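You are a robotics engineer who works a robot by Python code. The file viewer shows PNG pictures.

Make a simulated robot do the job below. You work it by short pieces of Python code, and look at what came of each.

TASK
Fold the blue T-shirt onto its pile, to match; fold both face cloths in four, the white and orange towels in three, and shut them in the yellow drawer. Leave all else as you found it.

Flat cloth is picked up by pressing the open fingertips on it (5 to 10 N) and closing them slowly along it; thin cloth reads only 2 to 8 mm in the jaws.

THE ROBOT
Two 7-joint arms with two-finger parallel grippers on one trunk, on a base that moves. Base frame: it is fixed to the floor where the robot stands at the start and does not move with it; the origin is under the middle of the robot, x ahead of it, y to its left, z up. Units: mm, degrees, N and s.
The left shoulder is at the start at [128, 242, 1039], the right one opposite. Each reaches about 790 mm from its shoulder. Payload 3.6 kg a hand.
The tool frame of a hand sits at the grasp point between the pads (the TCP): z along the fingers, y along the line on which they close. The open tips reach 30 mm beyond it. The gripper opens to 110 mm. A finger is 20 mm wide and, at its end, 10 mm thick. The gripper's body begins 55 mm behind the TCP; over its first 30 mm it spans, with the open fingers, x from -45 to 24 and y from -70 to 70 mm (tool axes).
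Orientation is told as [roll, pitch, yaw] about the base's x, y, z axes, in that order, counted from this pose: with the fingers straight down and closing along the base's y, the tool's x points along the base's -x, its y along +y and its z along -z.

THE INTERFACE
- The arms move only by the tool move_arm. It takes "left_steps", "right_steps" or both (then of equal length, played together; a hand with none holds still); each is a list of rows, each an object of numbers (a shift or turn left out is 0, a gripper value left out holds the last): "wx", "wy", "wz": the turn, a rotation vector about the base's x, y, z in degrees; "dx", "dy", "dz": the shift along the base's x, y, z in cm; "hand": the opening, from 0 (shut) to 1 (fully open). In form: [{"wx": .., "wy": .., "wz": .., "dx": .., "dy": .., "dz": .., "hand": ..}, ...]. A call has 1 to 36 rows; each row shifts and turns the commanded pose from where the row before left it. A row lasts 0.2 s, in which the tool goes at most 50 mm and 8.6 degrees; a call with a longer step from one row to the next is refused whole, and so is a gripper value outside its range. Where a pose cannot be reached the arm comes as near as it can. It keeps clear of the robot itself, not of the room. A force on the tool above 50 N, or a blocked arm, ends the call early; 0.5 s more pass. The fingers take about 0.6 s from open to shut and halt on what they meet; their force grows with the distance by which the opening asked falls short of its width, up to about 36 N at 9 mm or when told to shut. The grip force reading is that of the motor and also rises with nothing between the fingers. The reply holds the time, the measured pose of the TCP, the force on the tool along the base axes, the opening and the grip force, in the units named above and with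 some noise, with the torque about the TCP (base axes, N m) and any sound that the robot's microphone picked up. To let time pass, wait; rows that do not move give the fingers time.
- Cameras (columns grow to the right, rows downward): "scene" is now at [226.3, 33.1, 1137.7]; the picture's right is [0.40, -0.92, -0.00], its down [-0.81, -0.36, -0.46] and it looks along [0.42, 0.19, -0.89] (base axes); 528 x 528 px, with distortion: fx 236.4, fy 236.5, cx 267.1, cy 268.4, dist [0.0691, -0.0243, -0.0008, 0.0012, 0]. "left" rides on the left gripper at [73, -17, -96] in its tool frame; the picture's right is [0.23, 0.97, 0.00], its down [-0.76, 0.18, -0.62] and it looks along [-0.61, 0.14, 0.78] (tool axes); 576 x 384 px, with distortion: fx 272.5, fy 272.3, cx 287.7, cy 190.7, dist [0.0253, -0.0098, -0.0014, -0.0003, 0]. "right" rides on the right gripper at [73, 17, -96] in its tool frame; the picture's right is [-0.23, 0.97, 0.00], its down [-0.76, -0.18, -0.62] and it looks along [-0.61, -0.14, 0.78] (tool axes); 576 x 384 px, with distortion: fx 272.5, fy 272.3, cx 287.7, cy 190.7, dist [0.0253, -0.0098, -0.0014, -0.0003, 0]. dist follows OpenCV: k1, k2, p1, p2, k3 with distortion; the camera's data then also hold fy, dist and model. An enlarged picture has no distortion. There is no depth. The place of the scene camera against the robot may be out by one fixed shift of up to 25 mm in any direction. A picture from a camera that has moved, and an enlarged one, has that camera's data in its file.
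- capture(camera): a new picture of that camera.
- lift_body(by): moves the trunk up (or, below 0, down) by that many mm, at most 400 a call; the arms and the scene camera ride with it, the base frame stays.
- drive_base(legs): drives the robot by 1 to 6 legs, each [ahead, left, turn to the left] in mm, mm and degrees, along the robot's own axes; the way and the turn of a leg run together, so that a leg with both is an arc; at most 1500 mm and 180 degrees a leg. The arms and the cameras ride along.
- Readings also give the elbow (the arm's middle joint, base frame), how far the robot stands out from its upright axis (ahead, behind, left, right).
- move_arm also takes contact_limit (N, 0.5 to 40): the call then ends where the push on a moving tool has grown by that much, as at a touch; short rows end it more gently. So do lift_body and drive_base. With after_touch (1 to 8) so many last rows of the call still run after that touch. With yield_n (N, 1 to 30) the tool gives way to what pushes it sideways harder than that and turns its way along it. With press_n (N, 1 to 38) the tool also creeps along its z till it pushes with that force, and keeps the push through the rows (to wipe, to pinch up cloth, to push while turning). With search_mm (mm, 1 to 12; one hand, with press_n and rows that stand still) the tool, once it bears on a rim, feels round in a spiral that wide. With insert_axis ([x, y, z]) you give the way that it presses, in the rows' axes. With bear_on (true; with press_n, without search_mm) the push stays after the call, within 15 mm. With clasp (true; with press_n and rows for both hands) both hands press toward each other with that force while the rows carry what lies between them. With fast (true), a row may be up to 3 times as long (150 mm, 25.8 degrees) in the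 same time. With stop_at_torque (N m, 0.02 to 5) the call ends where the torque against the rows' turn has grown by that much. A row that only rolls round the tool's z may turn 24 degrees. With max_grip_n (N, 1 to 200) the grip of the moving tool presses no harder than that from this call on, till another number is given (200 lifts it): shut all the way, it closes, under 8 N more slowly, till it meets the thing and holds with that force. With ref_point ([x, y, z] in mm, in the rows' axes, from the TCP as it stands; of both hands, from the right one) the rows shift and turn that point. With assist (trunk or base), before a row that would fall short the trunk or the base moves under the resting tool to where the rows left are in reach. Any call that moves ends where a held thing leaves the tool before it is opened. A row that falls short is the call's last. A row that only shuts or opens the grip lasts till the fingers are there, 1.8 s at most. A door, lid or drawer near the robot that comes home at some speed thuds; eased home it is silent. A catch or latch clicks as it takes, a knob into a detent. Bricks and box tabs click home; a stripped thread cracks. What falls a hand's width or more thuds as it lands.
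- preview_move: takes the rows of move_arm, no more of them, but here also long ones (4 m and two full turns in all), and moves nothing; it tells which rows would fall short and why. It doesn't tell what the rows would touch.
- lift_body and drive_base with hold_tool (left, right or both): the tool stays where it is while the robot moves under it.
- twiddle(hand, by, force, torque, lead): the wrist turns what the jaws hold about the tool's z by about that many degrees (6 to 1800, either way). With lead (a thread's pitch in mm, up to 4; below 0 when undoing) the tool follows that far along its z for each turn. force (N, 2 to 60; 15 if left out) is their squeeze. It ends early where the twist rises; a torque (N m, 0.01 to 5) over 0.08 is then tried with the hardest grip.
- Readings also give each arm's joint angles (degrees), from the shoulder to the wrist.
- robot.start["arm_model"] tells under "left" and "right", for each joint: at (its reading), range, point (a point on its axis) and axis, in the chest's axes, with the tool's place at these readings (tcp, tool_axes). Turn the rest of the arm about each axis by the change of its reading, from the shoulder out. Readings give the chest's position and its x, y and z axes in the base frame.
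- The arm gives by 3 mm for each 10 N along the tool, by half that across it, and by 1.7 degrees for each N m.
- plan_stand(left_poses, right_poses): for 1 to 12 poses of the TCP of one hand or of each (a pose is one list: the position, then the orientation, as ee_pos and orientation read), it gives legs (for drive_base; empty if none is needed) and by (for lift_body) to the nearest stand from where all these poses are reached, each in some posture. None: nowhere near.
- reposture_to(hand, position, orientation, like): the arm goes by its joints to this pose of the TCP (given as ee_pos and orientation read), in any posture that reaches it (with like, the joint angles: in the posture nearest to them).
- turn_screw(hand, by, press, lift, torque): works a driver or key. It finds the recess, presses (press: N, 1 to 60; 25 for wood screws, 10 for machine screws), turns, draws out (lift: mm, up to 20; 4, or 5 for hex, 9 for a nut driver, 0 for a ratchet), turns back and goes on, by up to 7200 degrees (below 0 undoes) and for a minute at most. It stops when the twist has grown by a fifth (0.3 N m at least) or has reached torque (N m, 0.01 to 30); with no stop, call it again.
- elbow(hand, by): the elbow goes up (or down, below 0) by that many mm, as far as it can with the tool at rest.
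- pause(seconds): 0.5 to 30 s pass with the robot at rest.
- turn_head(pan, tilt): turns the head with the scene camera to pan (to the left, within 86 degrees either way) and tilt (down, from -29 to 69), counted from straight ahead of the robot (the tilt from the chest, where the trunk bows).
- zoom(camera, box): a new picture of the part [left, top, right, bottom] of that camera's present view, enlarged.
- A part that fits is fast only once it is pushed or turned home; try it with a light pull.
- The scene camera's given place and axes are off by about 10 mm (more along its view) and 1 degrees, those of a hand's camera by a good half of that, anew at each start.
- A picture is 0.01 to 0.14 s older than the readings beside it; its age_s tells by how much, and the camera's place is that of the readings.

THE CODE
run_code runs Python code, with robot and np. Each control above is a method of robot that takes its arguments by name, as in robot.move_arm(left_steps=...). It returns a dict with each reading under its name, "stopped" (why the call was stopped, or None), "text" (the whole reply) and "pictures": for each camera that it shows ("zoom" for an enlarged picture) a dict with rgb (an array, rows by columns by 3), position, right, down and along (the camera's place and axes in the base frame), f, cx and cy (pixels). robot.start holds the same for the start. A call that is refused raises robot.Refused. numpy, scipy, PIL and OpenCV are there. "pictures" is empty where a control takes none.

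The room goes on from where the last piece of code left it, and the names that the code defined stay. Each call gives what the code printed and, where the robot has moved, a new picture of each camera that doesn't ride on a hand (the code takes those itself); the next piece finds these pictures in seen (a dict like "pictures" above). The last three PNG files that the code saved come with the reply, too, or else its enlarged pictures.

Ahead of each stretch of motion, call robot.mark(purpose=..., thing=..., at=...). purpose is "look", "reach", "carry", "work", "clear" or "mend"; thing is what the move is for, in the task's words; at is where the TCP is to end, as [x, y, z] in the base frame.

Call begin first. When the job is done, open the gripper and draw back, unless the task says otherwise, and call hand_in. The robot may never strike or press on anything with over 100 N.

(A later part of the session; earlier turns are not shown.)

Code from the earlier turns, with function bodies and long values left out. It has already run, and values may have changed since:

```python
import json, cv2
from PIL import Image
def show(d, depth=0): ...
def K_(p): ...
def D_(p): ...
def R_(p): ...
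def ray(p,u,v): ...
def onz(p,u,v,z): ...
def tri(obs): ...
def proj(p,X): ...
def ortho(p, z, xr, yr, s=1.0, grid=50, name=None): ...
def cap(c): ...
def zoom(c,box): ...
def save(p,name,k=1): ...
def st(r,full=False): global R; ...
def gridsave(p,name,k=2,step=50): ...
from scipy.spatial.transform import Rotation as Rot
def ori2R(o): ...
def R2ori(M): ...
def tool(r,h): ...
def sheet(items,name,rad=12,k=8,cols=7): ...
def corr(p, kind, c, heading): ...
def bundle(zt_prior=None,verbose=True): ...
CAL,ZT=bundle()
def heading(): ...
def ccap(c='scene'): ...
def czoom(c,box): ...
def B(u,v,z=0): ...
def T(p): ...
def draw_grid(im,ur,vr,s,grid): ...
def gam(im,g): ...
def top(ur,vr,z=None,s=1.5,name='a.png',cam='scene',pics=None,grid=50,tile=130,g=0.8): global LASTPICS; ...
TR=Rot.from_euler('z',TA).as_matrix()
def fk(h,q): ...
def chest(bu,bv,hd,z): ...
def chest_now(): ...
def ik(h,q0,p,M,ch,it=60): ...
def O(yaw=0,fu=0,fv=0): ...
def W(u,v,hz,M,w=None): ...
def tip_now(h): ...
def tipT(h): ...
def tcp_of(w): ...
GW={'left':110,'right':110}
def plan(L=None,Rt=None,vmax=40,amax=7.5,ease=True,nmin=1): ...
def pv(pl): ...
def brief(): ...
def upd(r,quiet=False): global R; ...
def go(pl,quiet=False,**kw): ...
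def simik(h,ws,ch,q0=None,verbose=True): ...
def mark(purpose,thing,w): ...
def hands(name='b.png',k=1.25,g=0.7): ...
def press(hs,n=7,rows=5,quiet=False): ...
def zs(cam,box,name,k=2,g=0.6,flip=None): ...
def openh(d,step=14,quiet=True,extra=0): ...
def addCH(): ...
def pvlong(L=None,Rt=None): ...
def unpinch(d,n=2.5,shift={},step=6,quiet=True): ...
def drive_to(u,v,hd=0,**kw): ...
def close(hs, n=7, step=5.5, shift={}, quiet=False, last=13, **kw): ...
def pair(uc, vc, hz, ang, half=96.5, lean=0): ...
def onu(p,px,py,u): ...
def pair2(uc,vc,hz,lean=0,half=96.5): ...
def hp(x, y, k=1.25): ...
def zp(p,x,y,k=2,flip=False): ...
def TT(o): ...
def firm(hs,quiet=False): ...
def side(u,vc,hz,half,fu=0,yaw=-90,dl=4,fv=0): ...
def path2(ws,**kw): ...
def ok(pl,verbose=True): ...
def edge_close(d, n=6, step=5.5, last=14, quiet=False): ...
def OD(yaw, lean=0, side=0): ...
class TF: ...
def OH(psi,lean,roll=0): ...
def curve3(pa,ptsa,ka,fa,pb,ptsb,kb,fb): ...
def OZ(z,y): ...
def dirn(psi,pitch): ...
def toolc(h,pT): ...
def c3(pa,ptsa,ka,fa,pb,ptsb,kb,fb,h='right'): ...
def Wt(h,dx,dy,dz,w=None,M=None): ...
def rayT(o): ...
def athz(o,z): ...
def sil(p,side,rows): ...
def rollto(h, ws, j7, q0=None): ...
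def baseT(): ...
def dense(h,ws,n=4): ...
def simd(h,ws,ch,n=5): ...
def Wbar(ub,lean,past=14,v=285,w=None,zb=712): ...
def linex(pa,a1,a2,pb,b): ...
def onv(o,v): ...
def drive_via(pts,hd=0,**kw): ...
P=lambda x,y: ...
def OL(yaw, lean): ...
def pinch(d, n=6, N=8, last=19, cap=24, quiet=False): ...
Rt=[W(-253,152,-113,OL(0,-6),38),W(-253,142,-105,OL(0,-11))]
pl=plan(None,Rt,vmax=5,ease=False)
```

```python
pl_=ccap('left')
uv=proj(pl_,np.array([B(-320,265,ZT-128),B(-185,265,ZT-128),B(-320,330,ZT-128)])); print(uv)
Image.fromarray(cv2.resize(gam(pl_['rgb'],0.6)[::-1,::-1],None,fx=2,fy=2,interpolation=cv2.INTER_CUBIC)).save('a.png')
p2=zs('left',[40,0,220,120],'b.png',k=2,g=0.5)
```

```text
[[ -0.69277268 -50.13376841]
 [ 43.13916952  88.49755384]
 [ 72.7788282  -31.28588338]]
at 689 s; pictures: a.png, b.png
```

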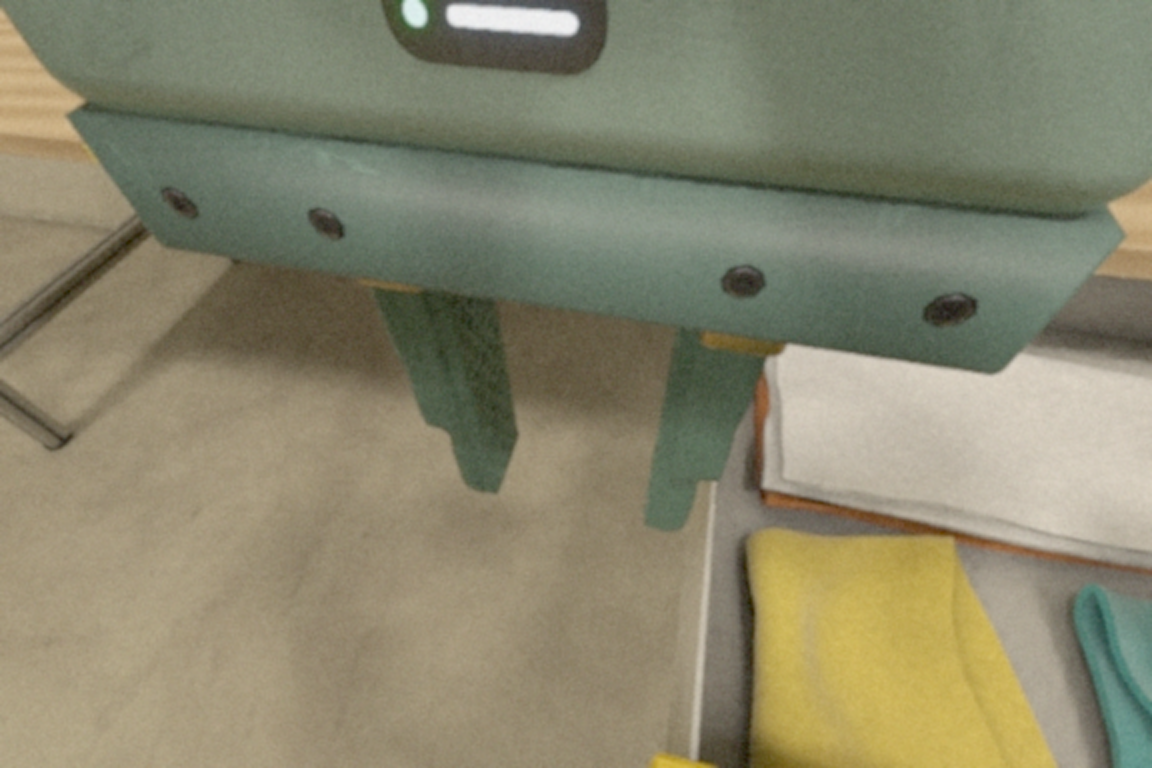

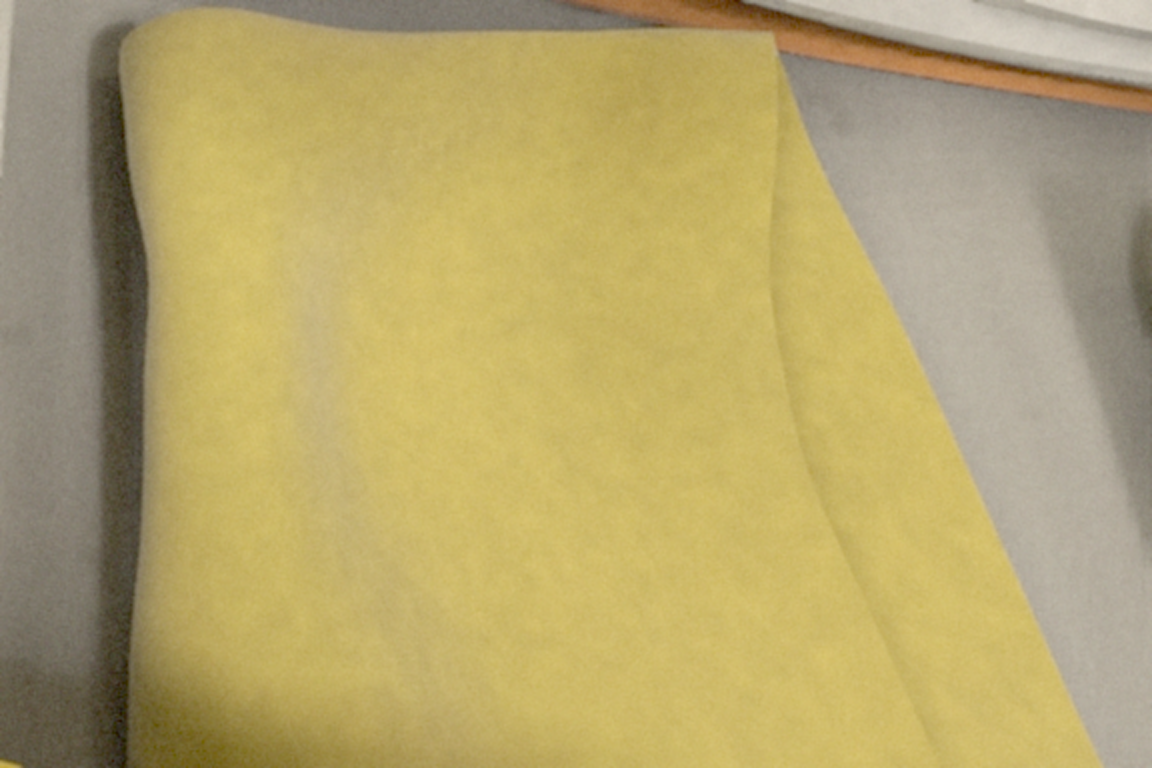

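```python
ur=(-325,-170); vr=(110,290)
pr=ccap('right'); zr=[pr,czoom('right',[380,0,576,130]),czoom('right',[380,110,576,240]),czoom('right',[210,0,406,130]),czoom('right',[210,110,406,240])]
_=top(ur,vr,z=ZT-118,s=3,name=None); zsn=LASTPICS
def sweep(A,Bp,ur,vr,hs,s=3,win=41):
    sc=[]
    for h in hs:
        f=[]
        for ps in (A,Bp):
            im=top(ur,vr,z=ZT+h,s=s,name=None,pics=ps).astype(np.float32).sum(2); im=np.log(im+20)
            f.append(cv2.GaussianBlur(im,(0,0),1.6)-cv2.GaussianBlur(im,(0,0),7))
        bl=lambda x:cv2.GaussianBlur(x,(0,0),win/3)
        sc.append(bl(f[0]*f[1])/np.sqrt(bl(f[0]**2)*bl(f[1]**2)+1e-12))
    sc=np.array(sc); return hs[sc.argmax(0)],sc.max(0)
hs=np.arange(-136,-90,1.0)
Hh,Cc=sweep(zsn,zr,ur,vr,hs)
np.set_printoptions(linewidth=200)
print('v',np.arange(vr[1],vr[0],-1/3)[15::30].round())
for i in range(15,Hh.shape[0],30): print(round(ur[1]-i/3),' '.join(('%4d'%(Hh[i,j]+136) if Cc[i,j]>0.45 else '   .') for j in range(15,Hh.shape[1],30)))
a=top(ur,vr,z=ZT-118,s=3,name=None,pics=zsn); b=top(ur,vr,z=ZT-118,s=3,name=None,pics=zr)
Image.fromarray(np.hstack([draw_grid(gam(a,.6),ur,vr,3,20),draw_grid(gam(b,.6),ur,vr,3,20)])).save('a.png')
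```

```text
v [285. 275. 265. 255. 245. 235. 225. 215. 205. 195. 185. 175. 165. 155. 145. 135. 125. 115.]
-175   10   10   10    .    0    0    4   25   27    .    .    .    .    .    .    .    .    .
-185    .    .    .    .    1    .    .    .    .    .    .    .    .    .    .    .    .    .
-195    .    .    .    .    .    .    .    .   25    .    .    .    .    .    .    .    .    .
-205    .    .    .    .    .    .    .    .    .    .    .    .    .    .    .    .    .    .
-215    .    .    .    .    .    .    .    .    .    .    .    .    .    .    .    .    .    .
-225    .   41   40   39    .    .    .    .    .    .    .    .    .    .    .    .    .    .
-235    .    .   37   37    .    .    .    .    .    .    .    .    .    .    .    9    2    .
-245    .    .   36   36    .    .    .    .    .    .    .    .    .    .   23    .    .    .
-255    .    .   36   36   37    .    .    .    .    .    .    .    0   28    .    .    .    .
-265    .    .   37   37   37    .    .    .    .    .    .    .    .    .    .    .    .    .
-275    .    .    .   35   35    .    .    .    .    .    .    .    .    .    .    .    .    .
-285    .    .    .    .    .    .    .    .    .    .    .    .    .    .    .    .    .    .
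-295    .    .    .   26    .    .    .    .    .    .    .    .    .    .    .    .    .    .
-305    .    .    .    .    .    .    .   11    .    .    .    .    .    .    .    .    .   33
-315    .    .    .    .    .    .    .    .    .    .    .    .    .    .    .    .    5    7
at 689 s; pictures: a.png
```

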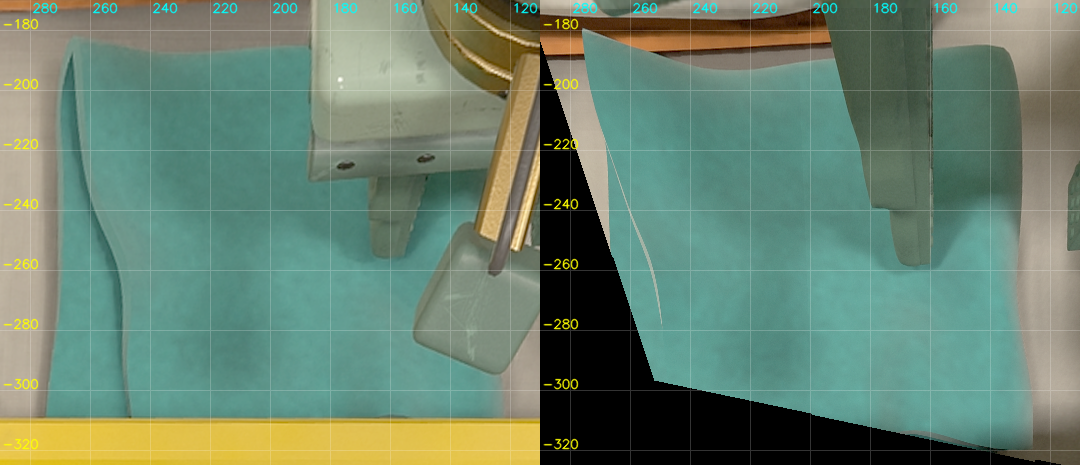

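```python
ur=(-325,-160); vr=(280,480)
zl=[ccap('left'),czoom('left',[40,0,220,120])]
a=top(ur,vr,z=ZT-118,s=3,name=None); b=top(ur,vr,z=ZT-118,s=3,name=None,pics=zl)
Image.fromarray(np.hstack([draw_grid(gam(a,.7),ur,vr,3,20),draw_grid(gam(b,.7),ur,vr,3,20)])).save('a.png')
print(T(zl[0]['position']),T(LASTPICS[0]['position']))
```

```text
[-366.22518284  530.80857325 1031.86657372] [-366.22518284  530.80857325 1031.86657372]
at 689 s; pictures: a.png
```

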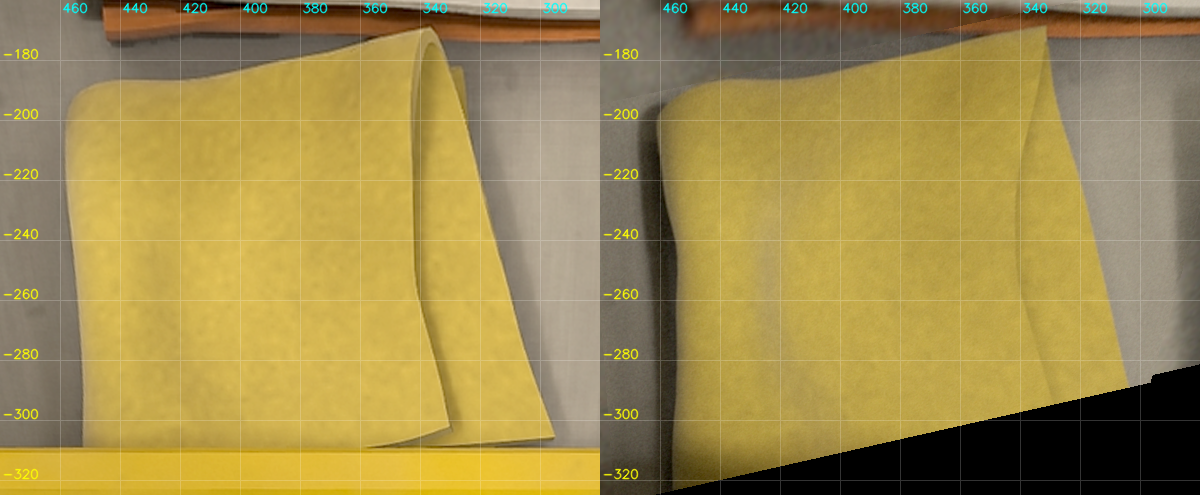

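```python
Rt=[W(-255,146,-60,OL(0,-9)),W(-300,185,18,O(0,2,-3)),W(-400,255,8,O(0,6,0)),W(-428,278,-50,O(0,8,0)),W(-424,280,-102,O(0,8,0))]
pl=plan(None,Rt,vmax=34)
simd('right',Rt,chest(-722,304,-1.2,1088))
if ok(pl):
    mark('reach','yellow drawer',Rt[-1]); go(pl)
    _=top((-450,100),(40,540),z=ZT-116,s=2,name='a.png')
    pr=ccap('right'); Image.fromarray(cv2.resize(gam(pr['rgb'],0.6)[::-1,::-1],None,fx=2,fy=2,interpolation=cv2.INTER_CUBIC)).save('b.png')
```

```text
r [-255.  146.  741.] err 0.0 0.0 q [ 106.   28. -116.  107. -125.   89. -127.] elb [-333.  -71. 1078.] d 402.0
r [-300.  185.  819.] err 0.0 0.0 q [ 113.   31. -108.  122. -121.   92. -118.] elb [-340.  -80. 1116.] d 342.0
r [-400.  255.  809.] err 0.0 0.0 q [ 112.   15. -108.  136. -129.   91.  -86.] elb [-311.    2. 1114.] d 281.0
r [-428.  278.  751.] err 0.0 0.0 q [ 110.    2. -120.  133. -137.   83.  -69.] elb [-305.   70. 1099.] d 293.0
r [-424.  280.  699.] err 0.0 0.0 q [ 105.   -2. -128.  127. -142.   78.  -66.] elb [-306.   85. 1070.] d 321.0
rows 13 right hand would fall short: row 9, 10, 11 (row 9: the arm would meet the robot's body; short by 20.0 mm and 1.0 degrees; another posture of the arm reaches the last pose; with assist the robot looks for a place from which the rows are in reach)
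at 689 s; pictures: scene
```

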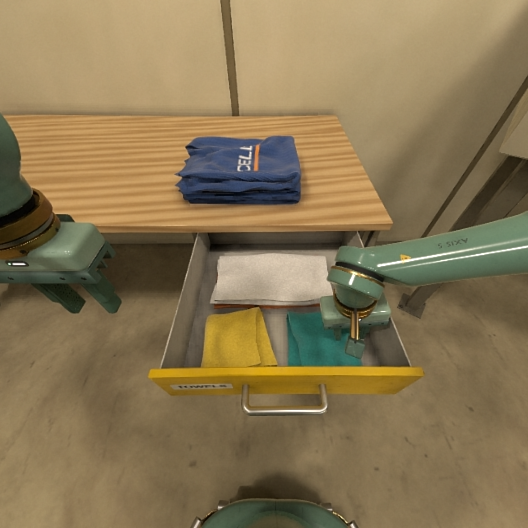

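```python
best=None
for lean,vv,zz in [(2,270,0),(-3,270,0),(-3,262,-4),(-8,262,-4)]:
    Rt=[W(-255,146,-60,OL(0,-9)),W(-295,175,8,O(0,0,-3)),W(-385,235,zz,O(0,lean-2,0)),W(-422,vv-3,-55,O(0,lean,0)),W(-421,vv,-102,O(0,lean+2,0))]
    pl=plan(None,Rt,vmax=34)
    print(lean,vv,zz)
    if ok(pl): best=(Rt,pl); break
```

```text
2 270 0
rows 12 right hand would fall short: row 9, 10 (row 9: the arm would meet the robot's body; short by 13.0 mm and 0.0 degrees; another posture of the arm reaches the last pose; with assist the robot looks for a place from which the rows are in reach)
-3 270 0
rows 12 right hand would fall short: row 10 (row 10: the arm would meet the robot's body; short by 14.0 mm and 0.0 degrees; another posture of the arm reaches the last pose; with assist the robot looks for a place from which the rows are in reach)
-3 262 -4
rows 12 every row is in reach
at 689 s; pictures: scene
```

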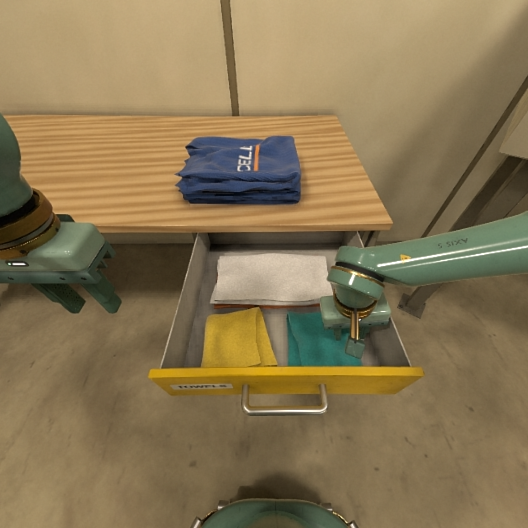

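```python
Rt,pl=best
mark('reach','yellow drawer',Rt[-1]); go(pl)
_=top((-450,100),(40,540),z=ZT-116,s=2,name='a.png')
pr=ccap('right'); Image.fromarray(cv2.resize(gam(pr['rgb'],0.6)[::-1,::-1],None,fx=2,fy=2,interpolation=cv2.INTER_CUBIC)).save('b.png')
```

```text
t=692.1 stop=None base=[-722.  304.] hd=-1.2 chestz=1089.0
 l: tip=[-294.8  550.    99.9] o=[ 0.2 -0.4 -0.4] F=[0.1, 0.1, 0.7] w=38.1 g=0.0 q=[141, 58, -126, 128, 130, -91, 91]
 r: tip=[-420.7  262.1 -102.3] o=[-0.2  1.  -0.2] F=[0.2, -0.2, 0.0] w=38.1 g=0.0 q=[95, 13, -117, 125, -140, 86, -88]
  >> right joints allow a turn about the tool's z of: [280.0, -130.0]
at 692 s; pictures: scene, a.png, b.png
```

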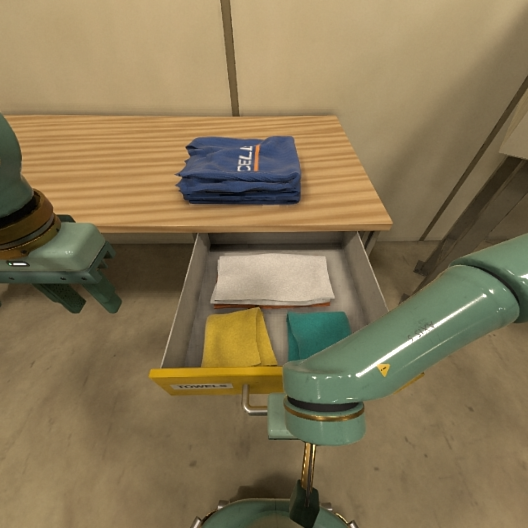

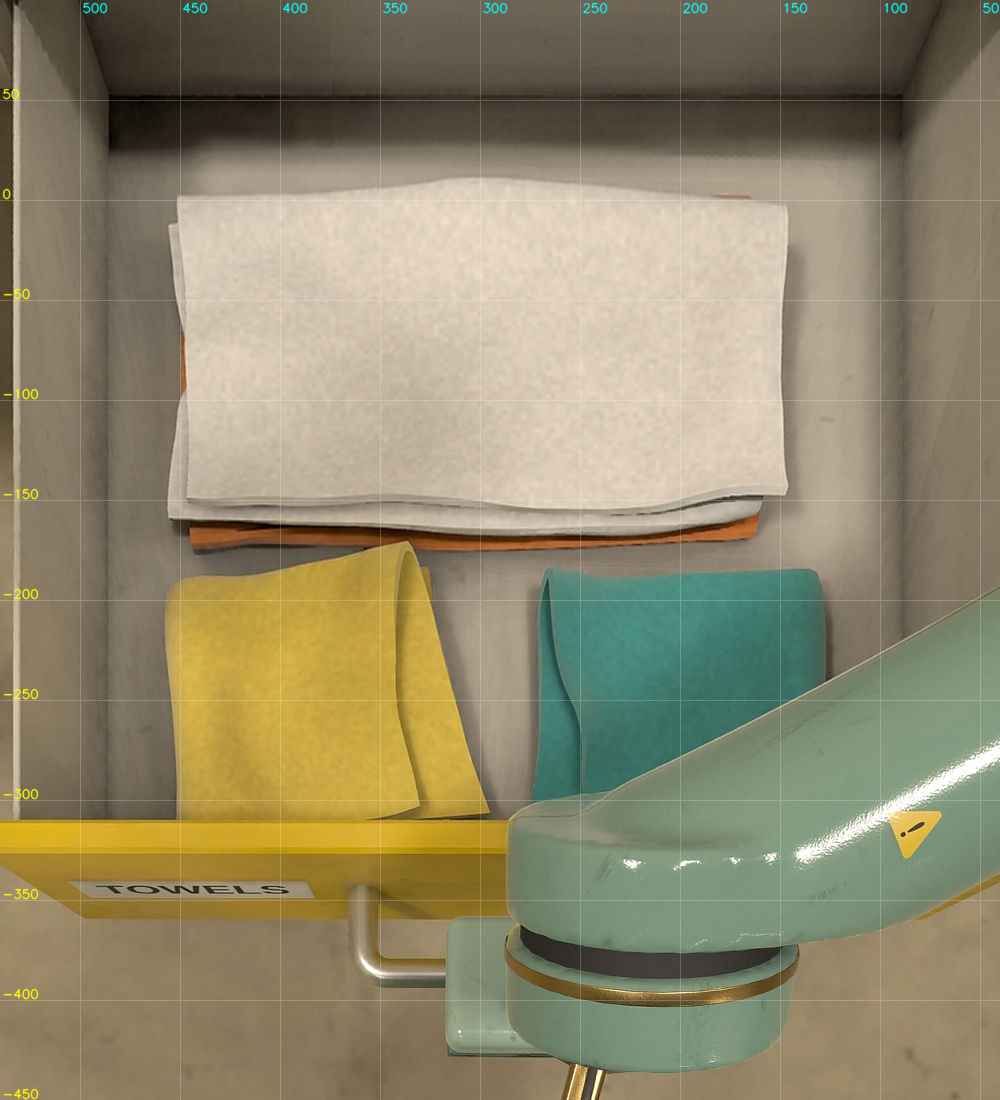

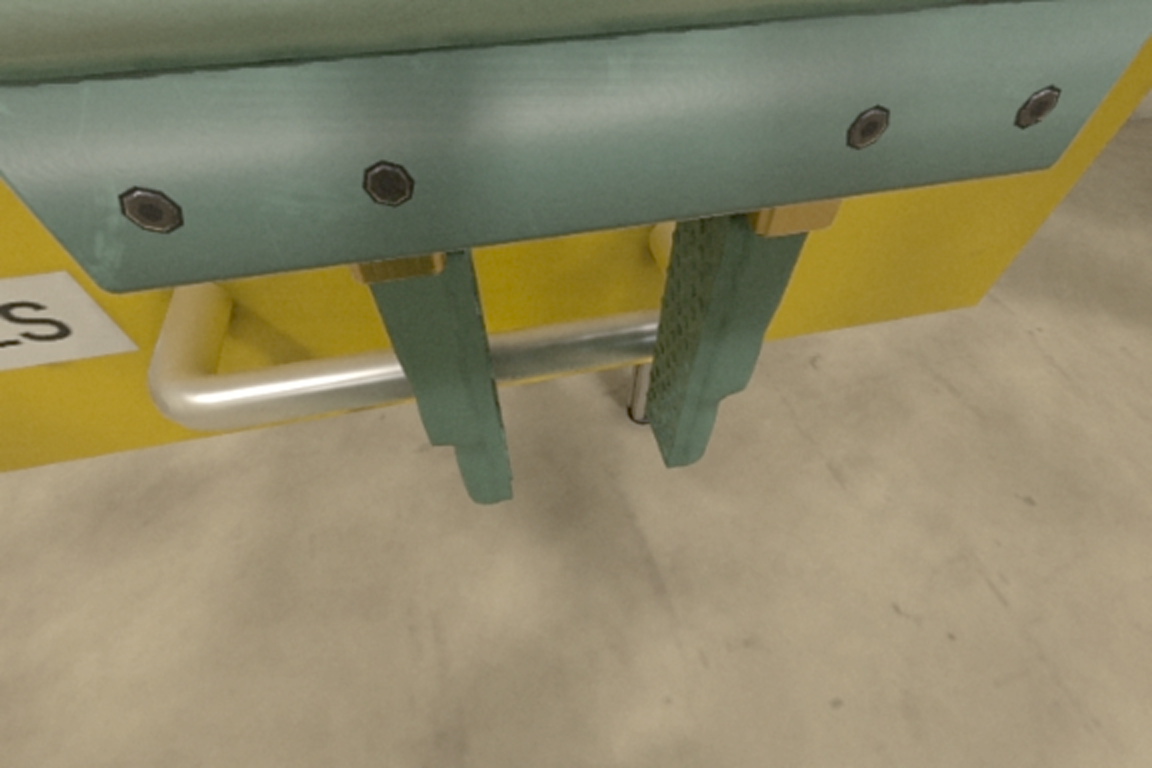

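```python
Rt=[W(-404,263,-102,O(0,0,0))]
pl1=plan(None,Rt,vmax=7,ease=False)
rows=pl1['right']['rows']
# one flowing call: slow take-up, cruise, slow down
t0,M0=tip_now('right'); u0=tipT('right')[0]
steps=[5,7,10,15,20]+[24]*9+[20,15,10,7]; us=u0+np.cumsum(steps); print(us)
P=[t0]+[B(u,262+8*(u-u0)/(us[-1]-u0),ZT-102.5) for u in us]; Ms=[M0]+[O(0,-1+17*(u-u0)/(us[-1]-u0),0) for u in us]
Q=Rot.from_matrix(Ms); C=np.array(P)-Q.as_matrix()[:,:,2]*30; dP=np.diff(C,axis=0)/10; dW=np.degrees((Q[1:]*Q[:-1].inv()).as_rotvec())
rows=[dict(dx=float(a[0]),dy=float(a[1]),dz=float(a[2]),wx=float(b[0]),wy=float(b[1]),wz=float(b[2])) for a,b in zip(dP,dW)]
txt=robot.preview_move(right_steps=rows+[dict(zip(('dx','dy','dz'),map(float,TR@[4,0,0])))])['text']; print(txt)
if 'every row' in txt:
    mark('work','yellow drawer',W(-66,270,-102,O()))
    r=upd(robot.move_arm(right_steps=rows)); print(r['text'][-400:])
    pr=ccap('right'); Image.fromarray(cv2.resize(gam(pr['rgb'],0.6)[::-1,::-1],None,fx=2,fy=2,interpolation=cv2.INTER_CUBIC)).save('b.png')
```

```text
[-415.7 -408.7 -398.7 -383.7 -363.7 -339.7 -315.7 -291.7 -267.7 -243.7 -219.7 -195.7 -171.7 -147.7 -127.7 -112.7 -102.7  -95.7]
every row is in reach
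t=696.1 stop=None base=[-722.  304.] hd=-1.2 chestz=1088.7
 l: tip=[-294.8  550.1   99.8] o=[ 0.3 -0.4 -0.5] F=[0.2, 0.0, 0.4] w=38.1 g=0.0 q=[142, 58, -126, 128, 130, -91, 91]
 r: tip=[ -96.8  269.7 -103.8] o=[  0.2 -15.8   0.3] F=[-3.2, -0.2, -2.1] w=38.1 g=0.2 q=[96, 5, -112, 65, -123, 69, -131]
  >> right joints allow a turn about the tool's z of: [320.0, -40.0]
.7, -131.0]
right_elbow: [158.0, -132.1, 1028.1]
right joints allow a turn about the tool's z of: [320.0, -40.0]
trunk travel left (down, up): [-201.0, 562.0]
robot x, y, heading: [-278.2, 69.7, 5.3]
stands out: [650.0, 330.0, 560.0, 320.0]
chest position: [-189.6, 77.7, 1088.7]
chest axes: [[0.9641, 0.0901, -0.2498], [-0.093, 0.9957, -0.0001], [0.2487, 0.0233, 0.9683]]
head pan, tilt: [0.0, 50.1]
at 696 s; pictures: scene, b.png
```

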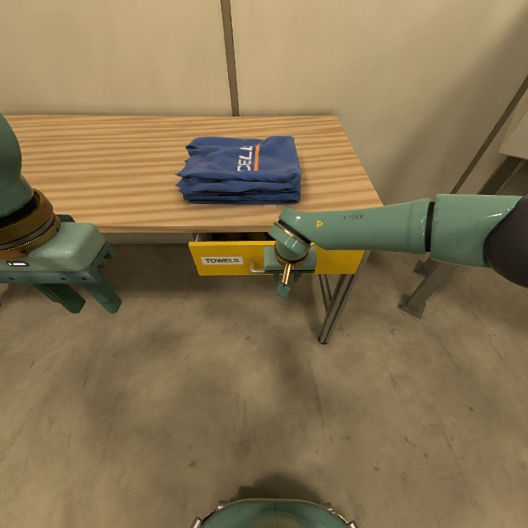

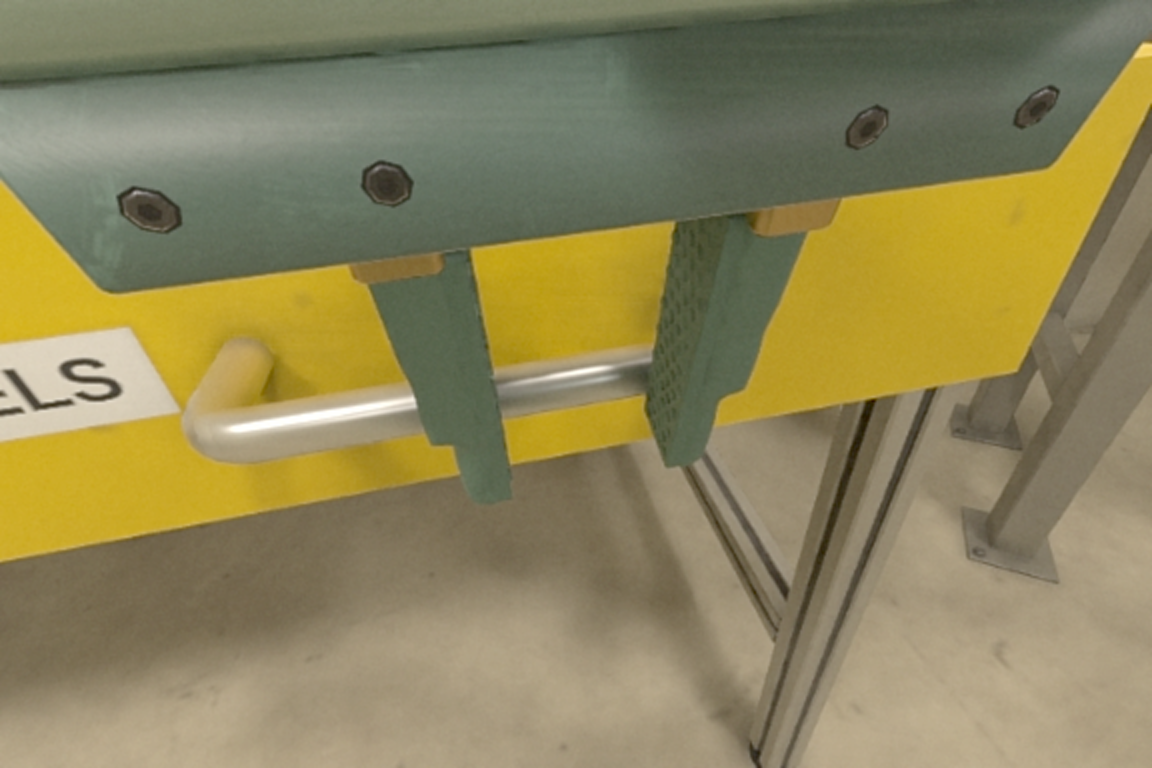

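```python
steps=[5,5,5,5,3,3,2,2,2,2,2,2,2]
rows=[dict(zip(('dx','dy','dz'),map(float,TR@[s/10,0,0]))) for s in steps]
r=upd(robot.move_arm(right_steps=rows,contact_limit=7)); print(r['text'][:500])
p1=zs('scene',[180,205,380,305],'a.png',k=2,g=0.7)
```

```text
t=698.8 stop=stopped in row 11 (right hand): the force on the tool changed by as much as was asked; the commanded pose now lies on the row's line, as far along as the tool got base=[-722.  304.] hd=-1.2 chestz=1088.7
 l: tip=[-294.8  550.1   99.8] o=[ 0.2 -0.4 -0.4] F=[0.1, 0.1, 0.5] w=38.1 g=0.0 q=[142, 58, -126, 128, 130, -91, 91]
 r: tip=[ -65.9  270.1 -103.4] o=[  0.2 -15.9   0.3] F=[-2.7, 0.1, -1.6] w=38.1 g=0.1 q=[94, 1, -111, 53, -119, 68, -140]
  >> right joints allow a turn about the tool's z of: [330.0, -30.0]
  >> heard: click
  >> stopped in row 11 (right hand): the force on the tool changed by as much as was asked; the commanded pose now lies on the row's line, as far along as the tool got
t: 698.8
left_ee_pos: [118.2, 362.8, 930.6]
left_orientation: [0.2, -0.4, 6.1]
left_contact_force: [0.1, 0.1, 0.5]
left_wrist_torque: [-0.02, 0.04, 0.0]
left_gripper_width: 38.1
left_grasp_force: 0.0
left_joint angles: [141.5, 57.6, -125.5, 128.3, 129.7, -91.0, 90.9]
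left_elbow: [-58.1, 584.0, 1183.0]
right_ee_pos: [369.6, 109.7, 726.2]
right_orientation: [0.2, -15.9, 6.8]
right_contact_force: [-2.7, 0.1, -1.6]
right_wrist_torque: [-0.13, -0.01, 0.04]
right_gripper_width: 38.1
right_grasp_force:
at 699 s; pictures: scene, a.png
```

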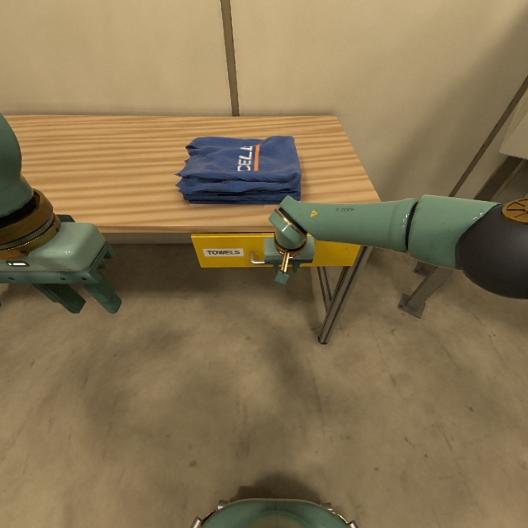

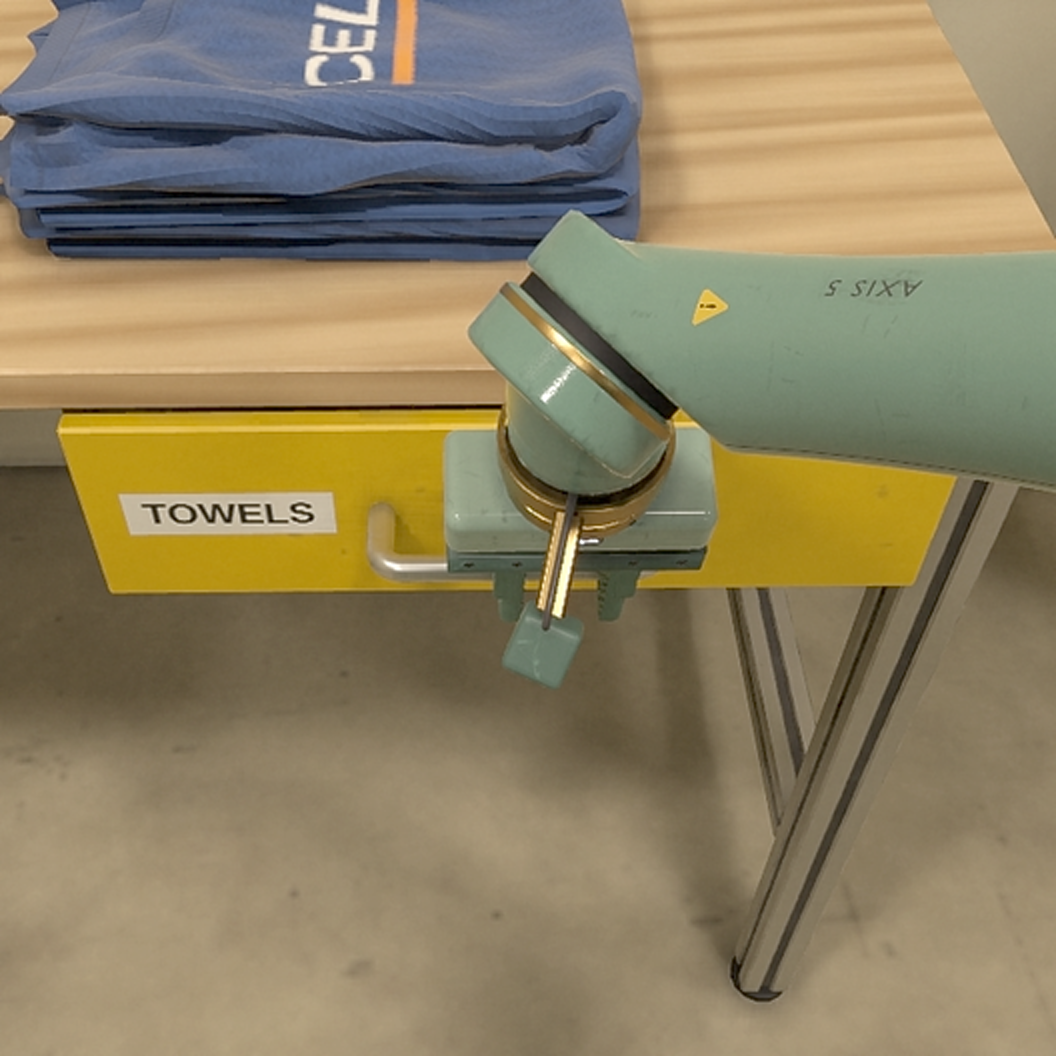

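```python
Rt=[W(-120,255,-92,O(0,14,0),52),W(-275,110,40,O(-3,4,4),85)]
L=[W(-294.8,550,100,tip_now('left')[1],52),W(-294.8,550,100,tip_now('left')[1],85)]
pl=plan(L,Rt,vmax=36)
if ok(pl):
    mark('clear','yellow drawer',Rt[-1]); go(pl)
    p1=zs('scene',[160,100,400,300],'a.png',k=2,g=0.7)
    _=top((20,420),(160,640),z=ZT+65,s=2,name='b.png')
    pb=czoom('scene',[230,235,350,285]); Image.fromarray(cv2.resize(gam(pb['rgb'],0.7),None,fx=2,fy=2)).save('c.png')
```

```text
rows 10 every row is in reach
t=701.3 stop=None base=[-722.  304.] hd=-1.2 chestz=1088.8
 l: tip=[-295.4  550.   100. ] o=[ 0.2 -0.5 -0.4] F=[0.1, 0.1, 0.9] w=85.4 g=0.1 q=[142, 58, -125, 128, 130, -91, 91]
 r: tip=[-274.3  110.4   40.9] o=[ 4.2 -4.1 -3.1] F=[0.0, 0.0, -0.5] w=85.0 g=0.0 q=[121, 48, -114, 125, -114, 82, -127]
  >> left joints allow a turn about the tool's z of: [310.0, -90.0]
  >> right joints allow a turn about the tool's z of: [330.0, -50.0]
at 701 s; pictures: scene, a.png, b.png, c.png
```

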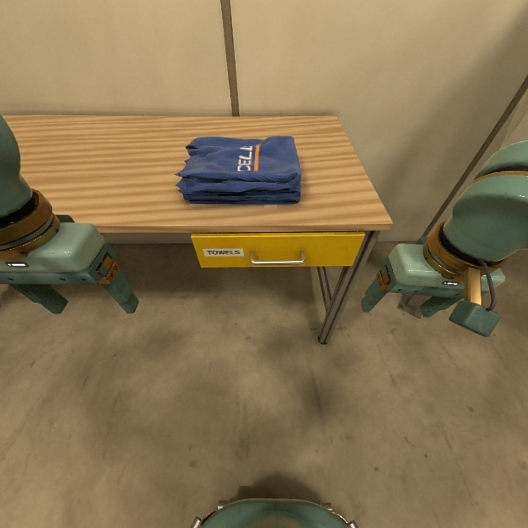

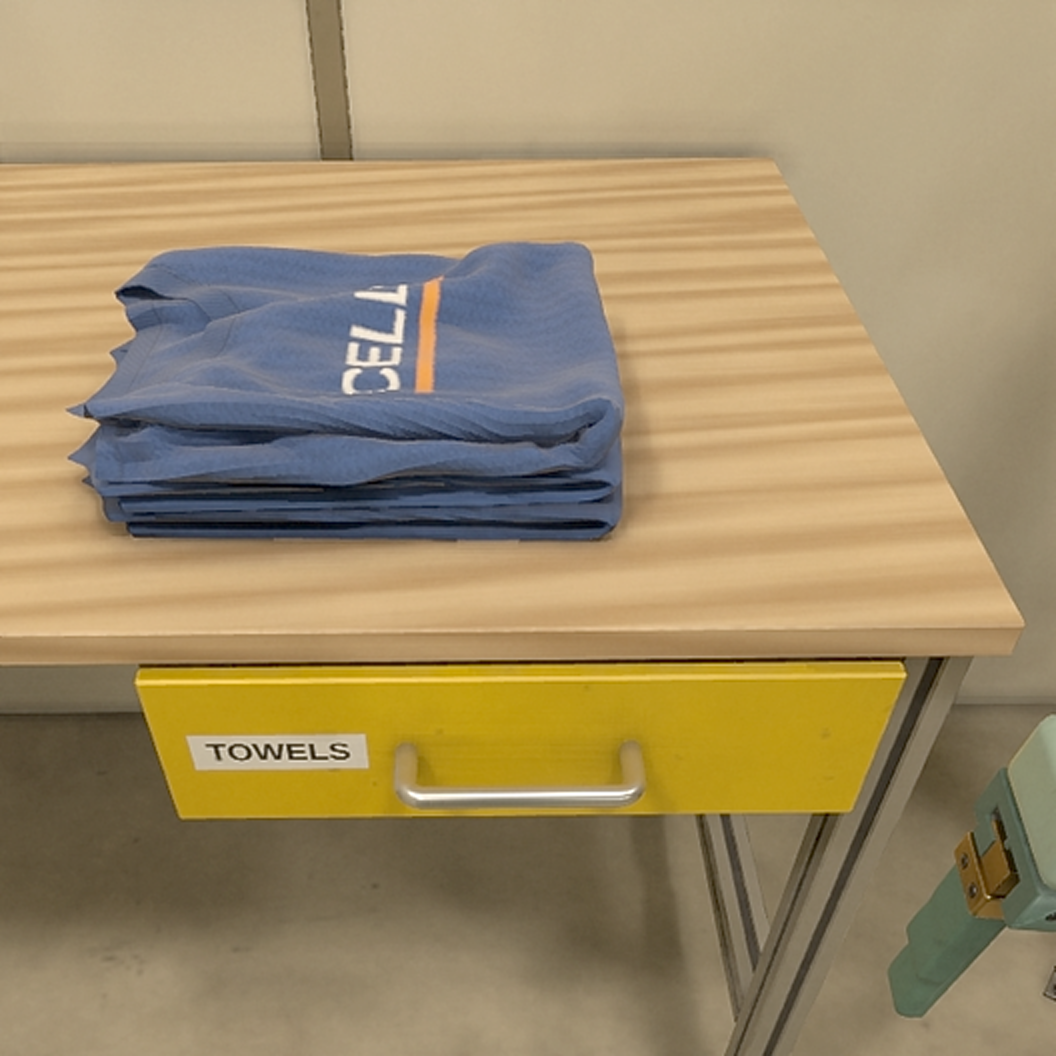

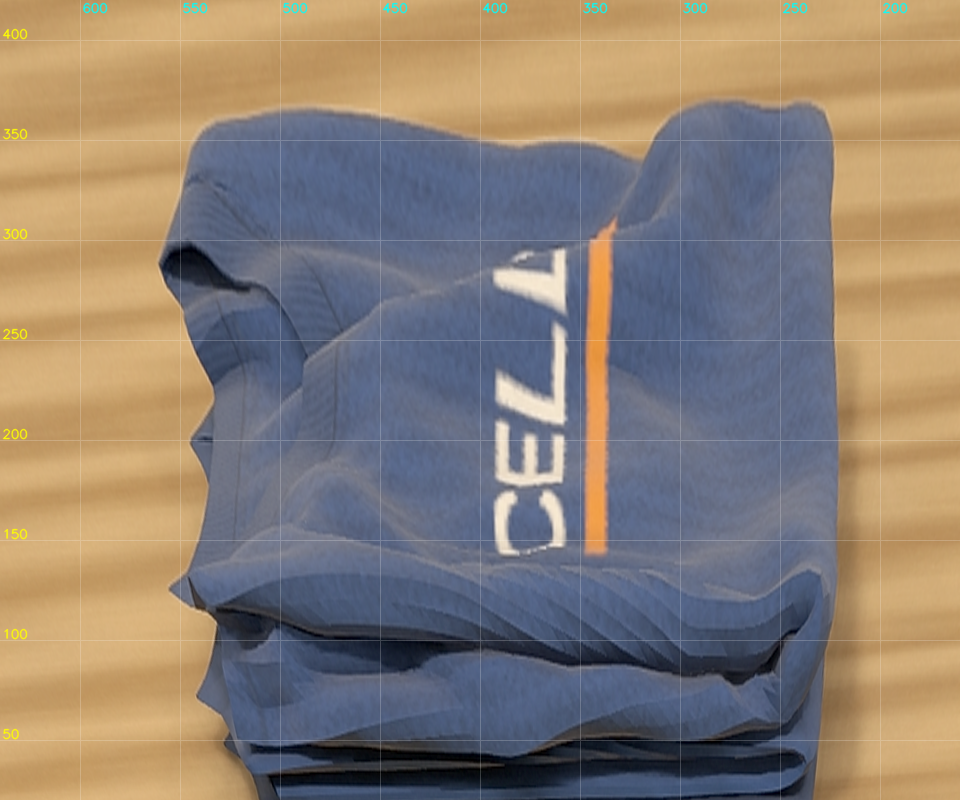

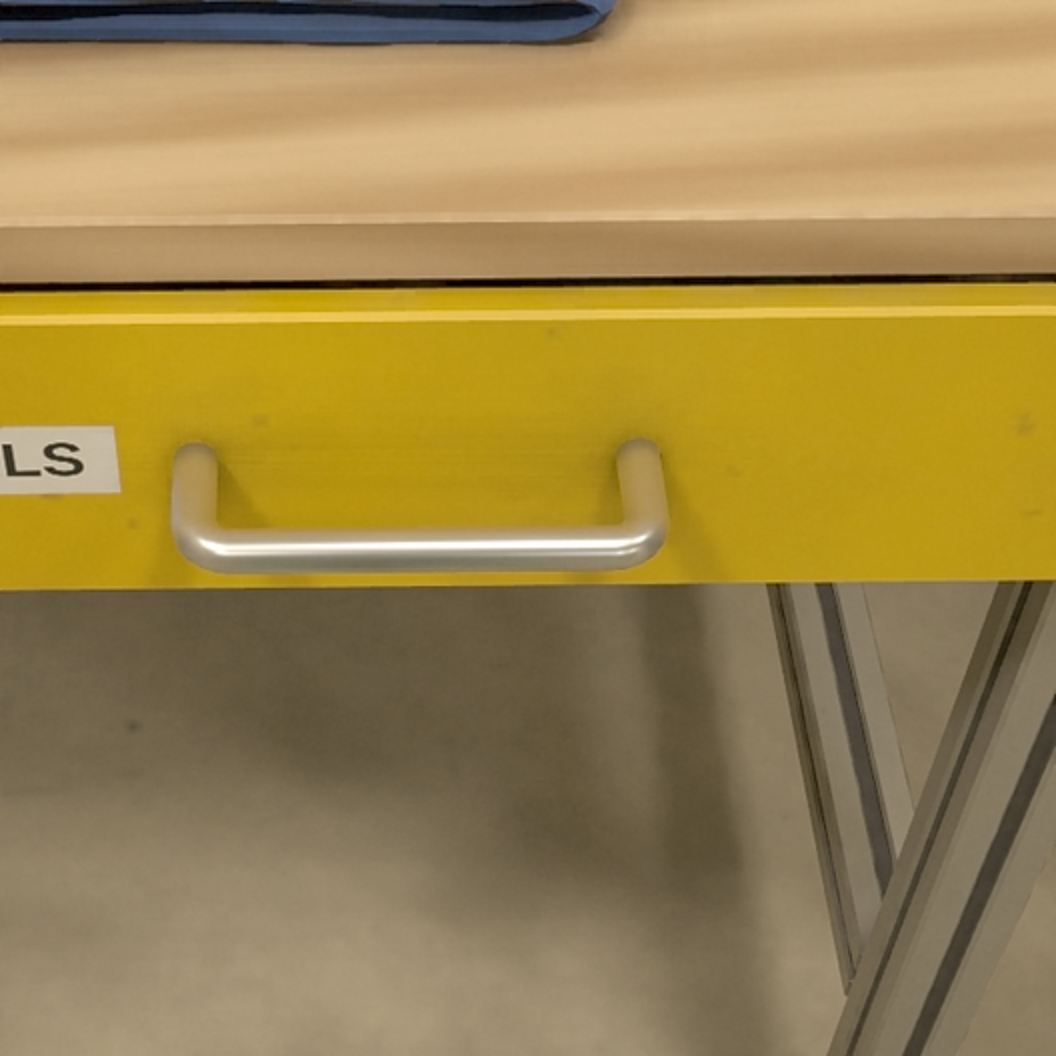

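```python
print(athz(zp(pb,420,550),715.5-ZT), 'shut at the start: u = -53.8')
```

```text
[-53.32539712 286.76398965 -85.25496186] shut at the start: u = -53.8
at 701 s; pictures: none, as the robot has not moved
```

Request:
hand_in()

```text
Handed in.
```

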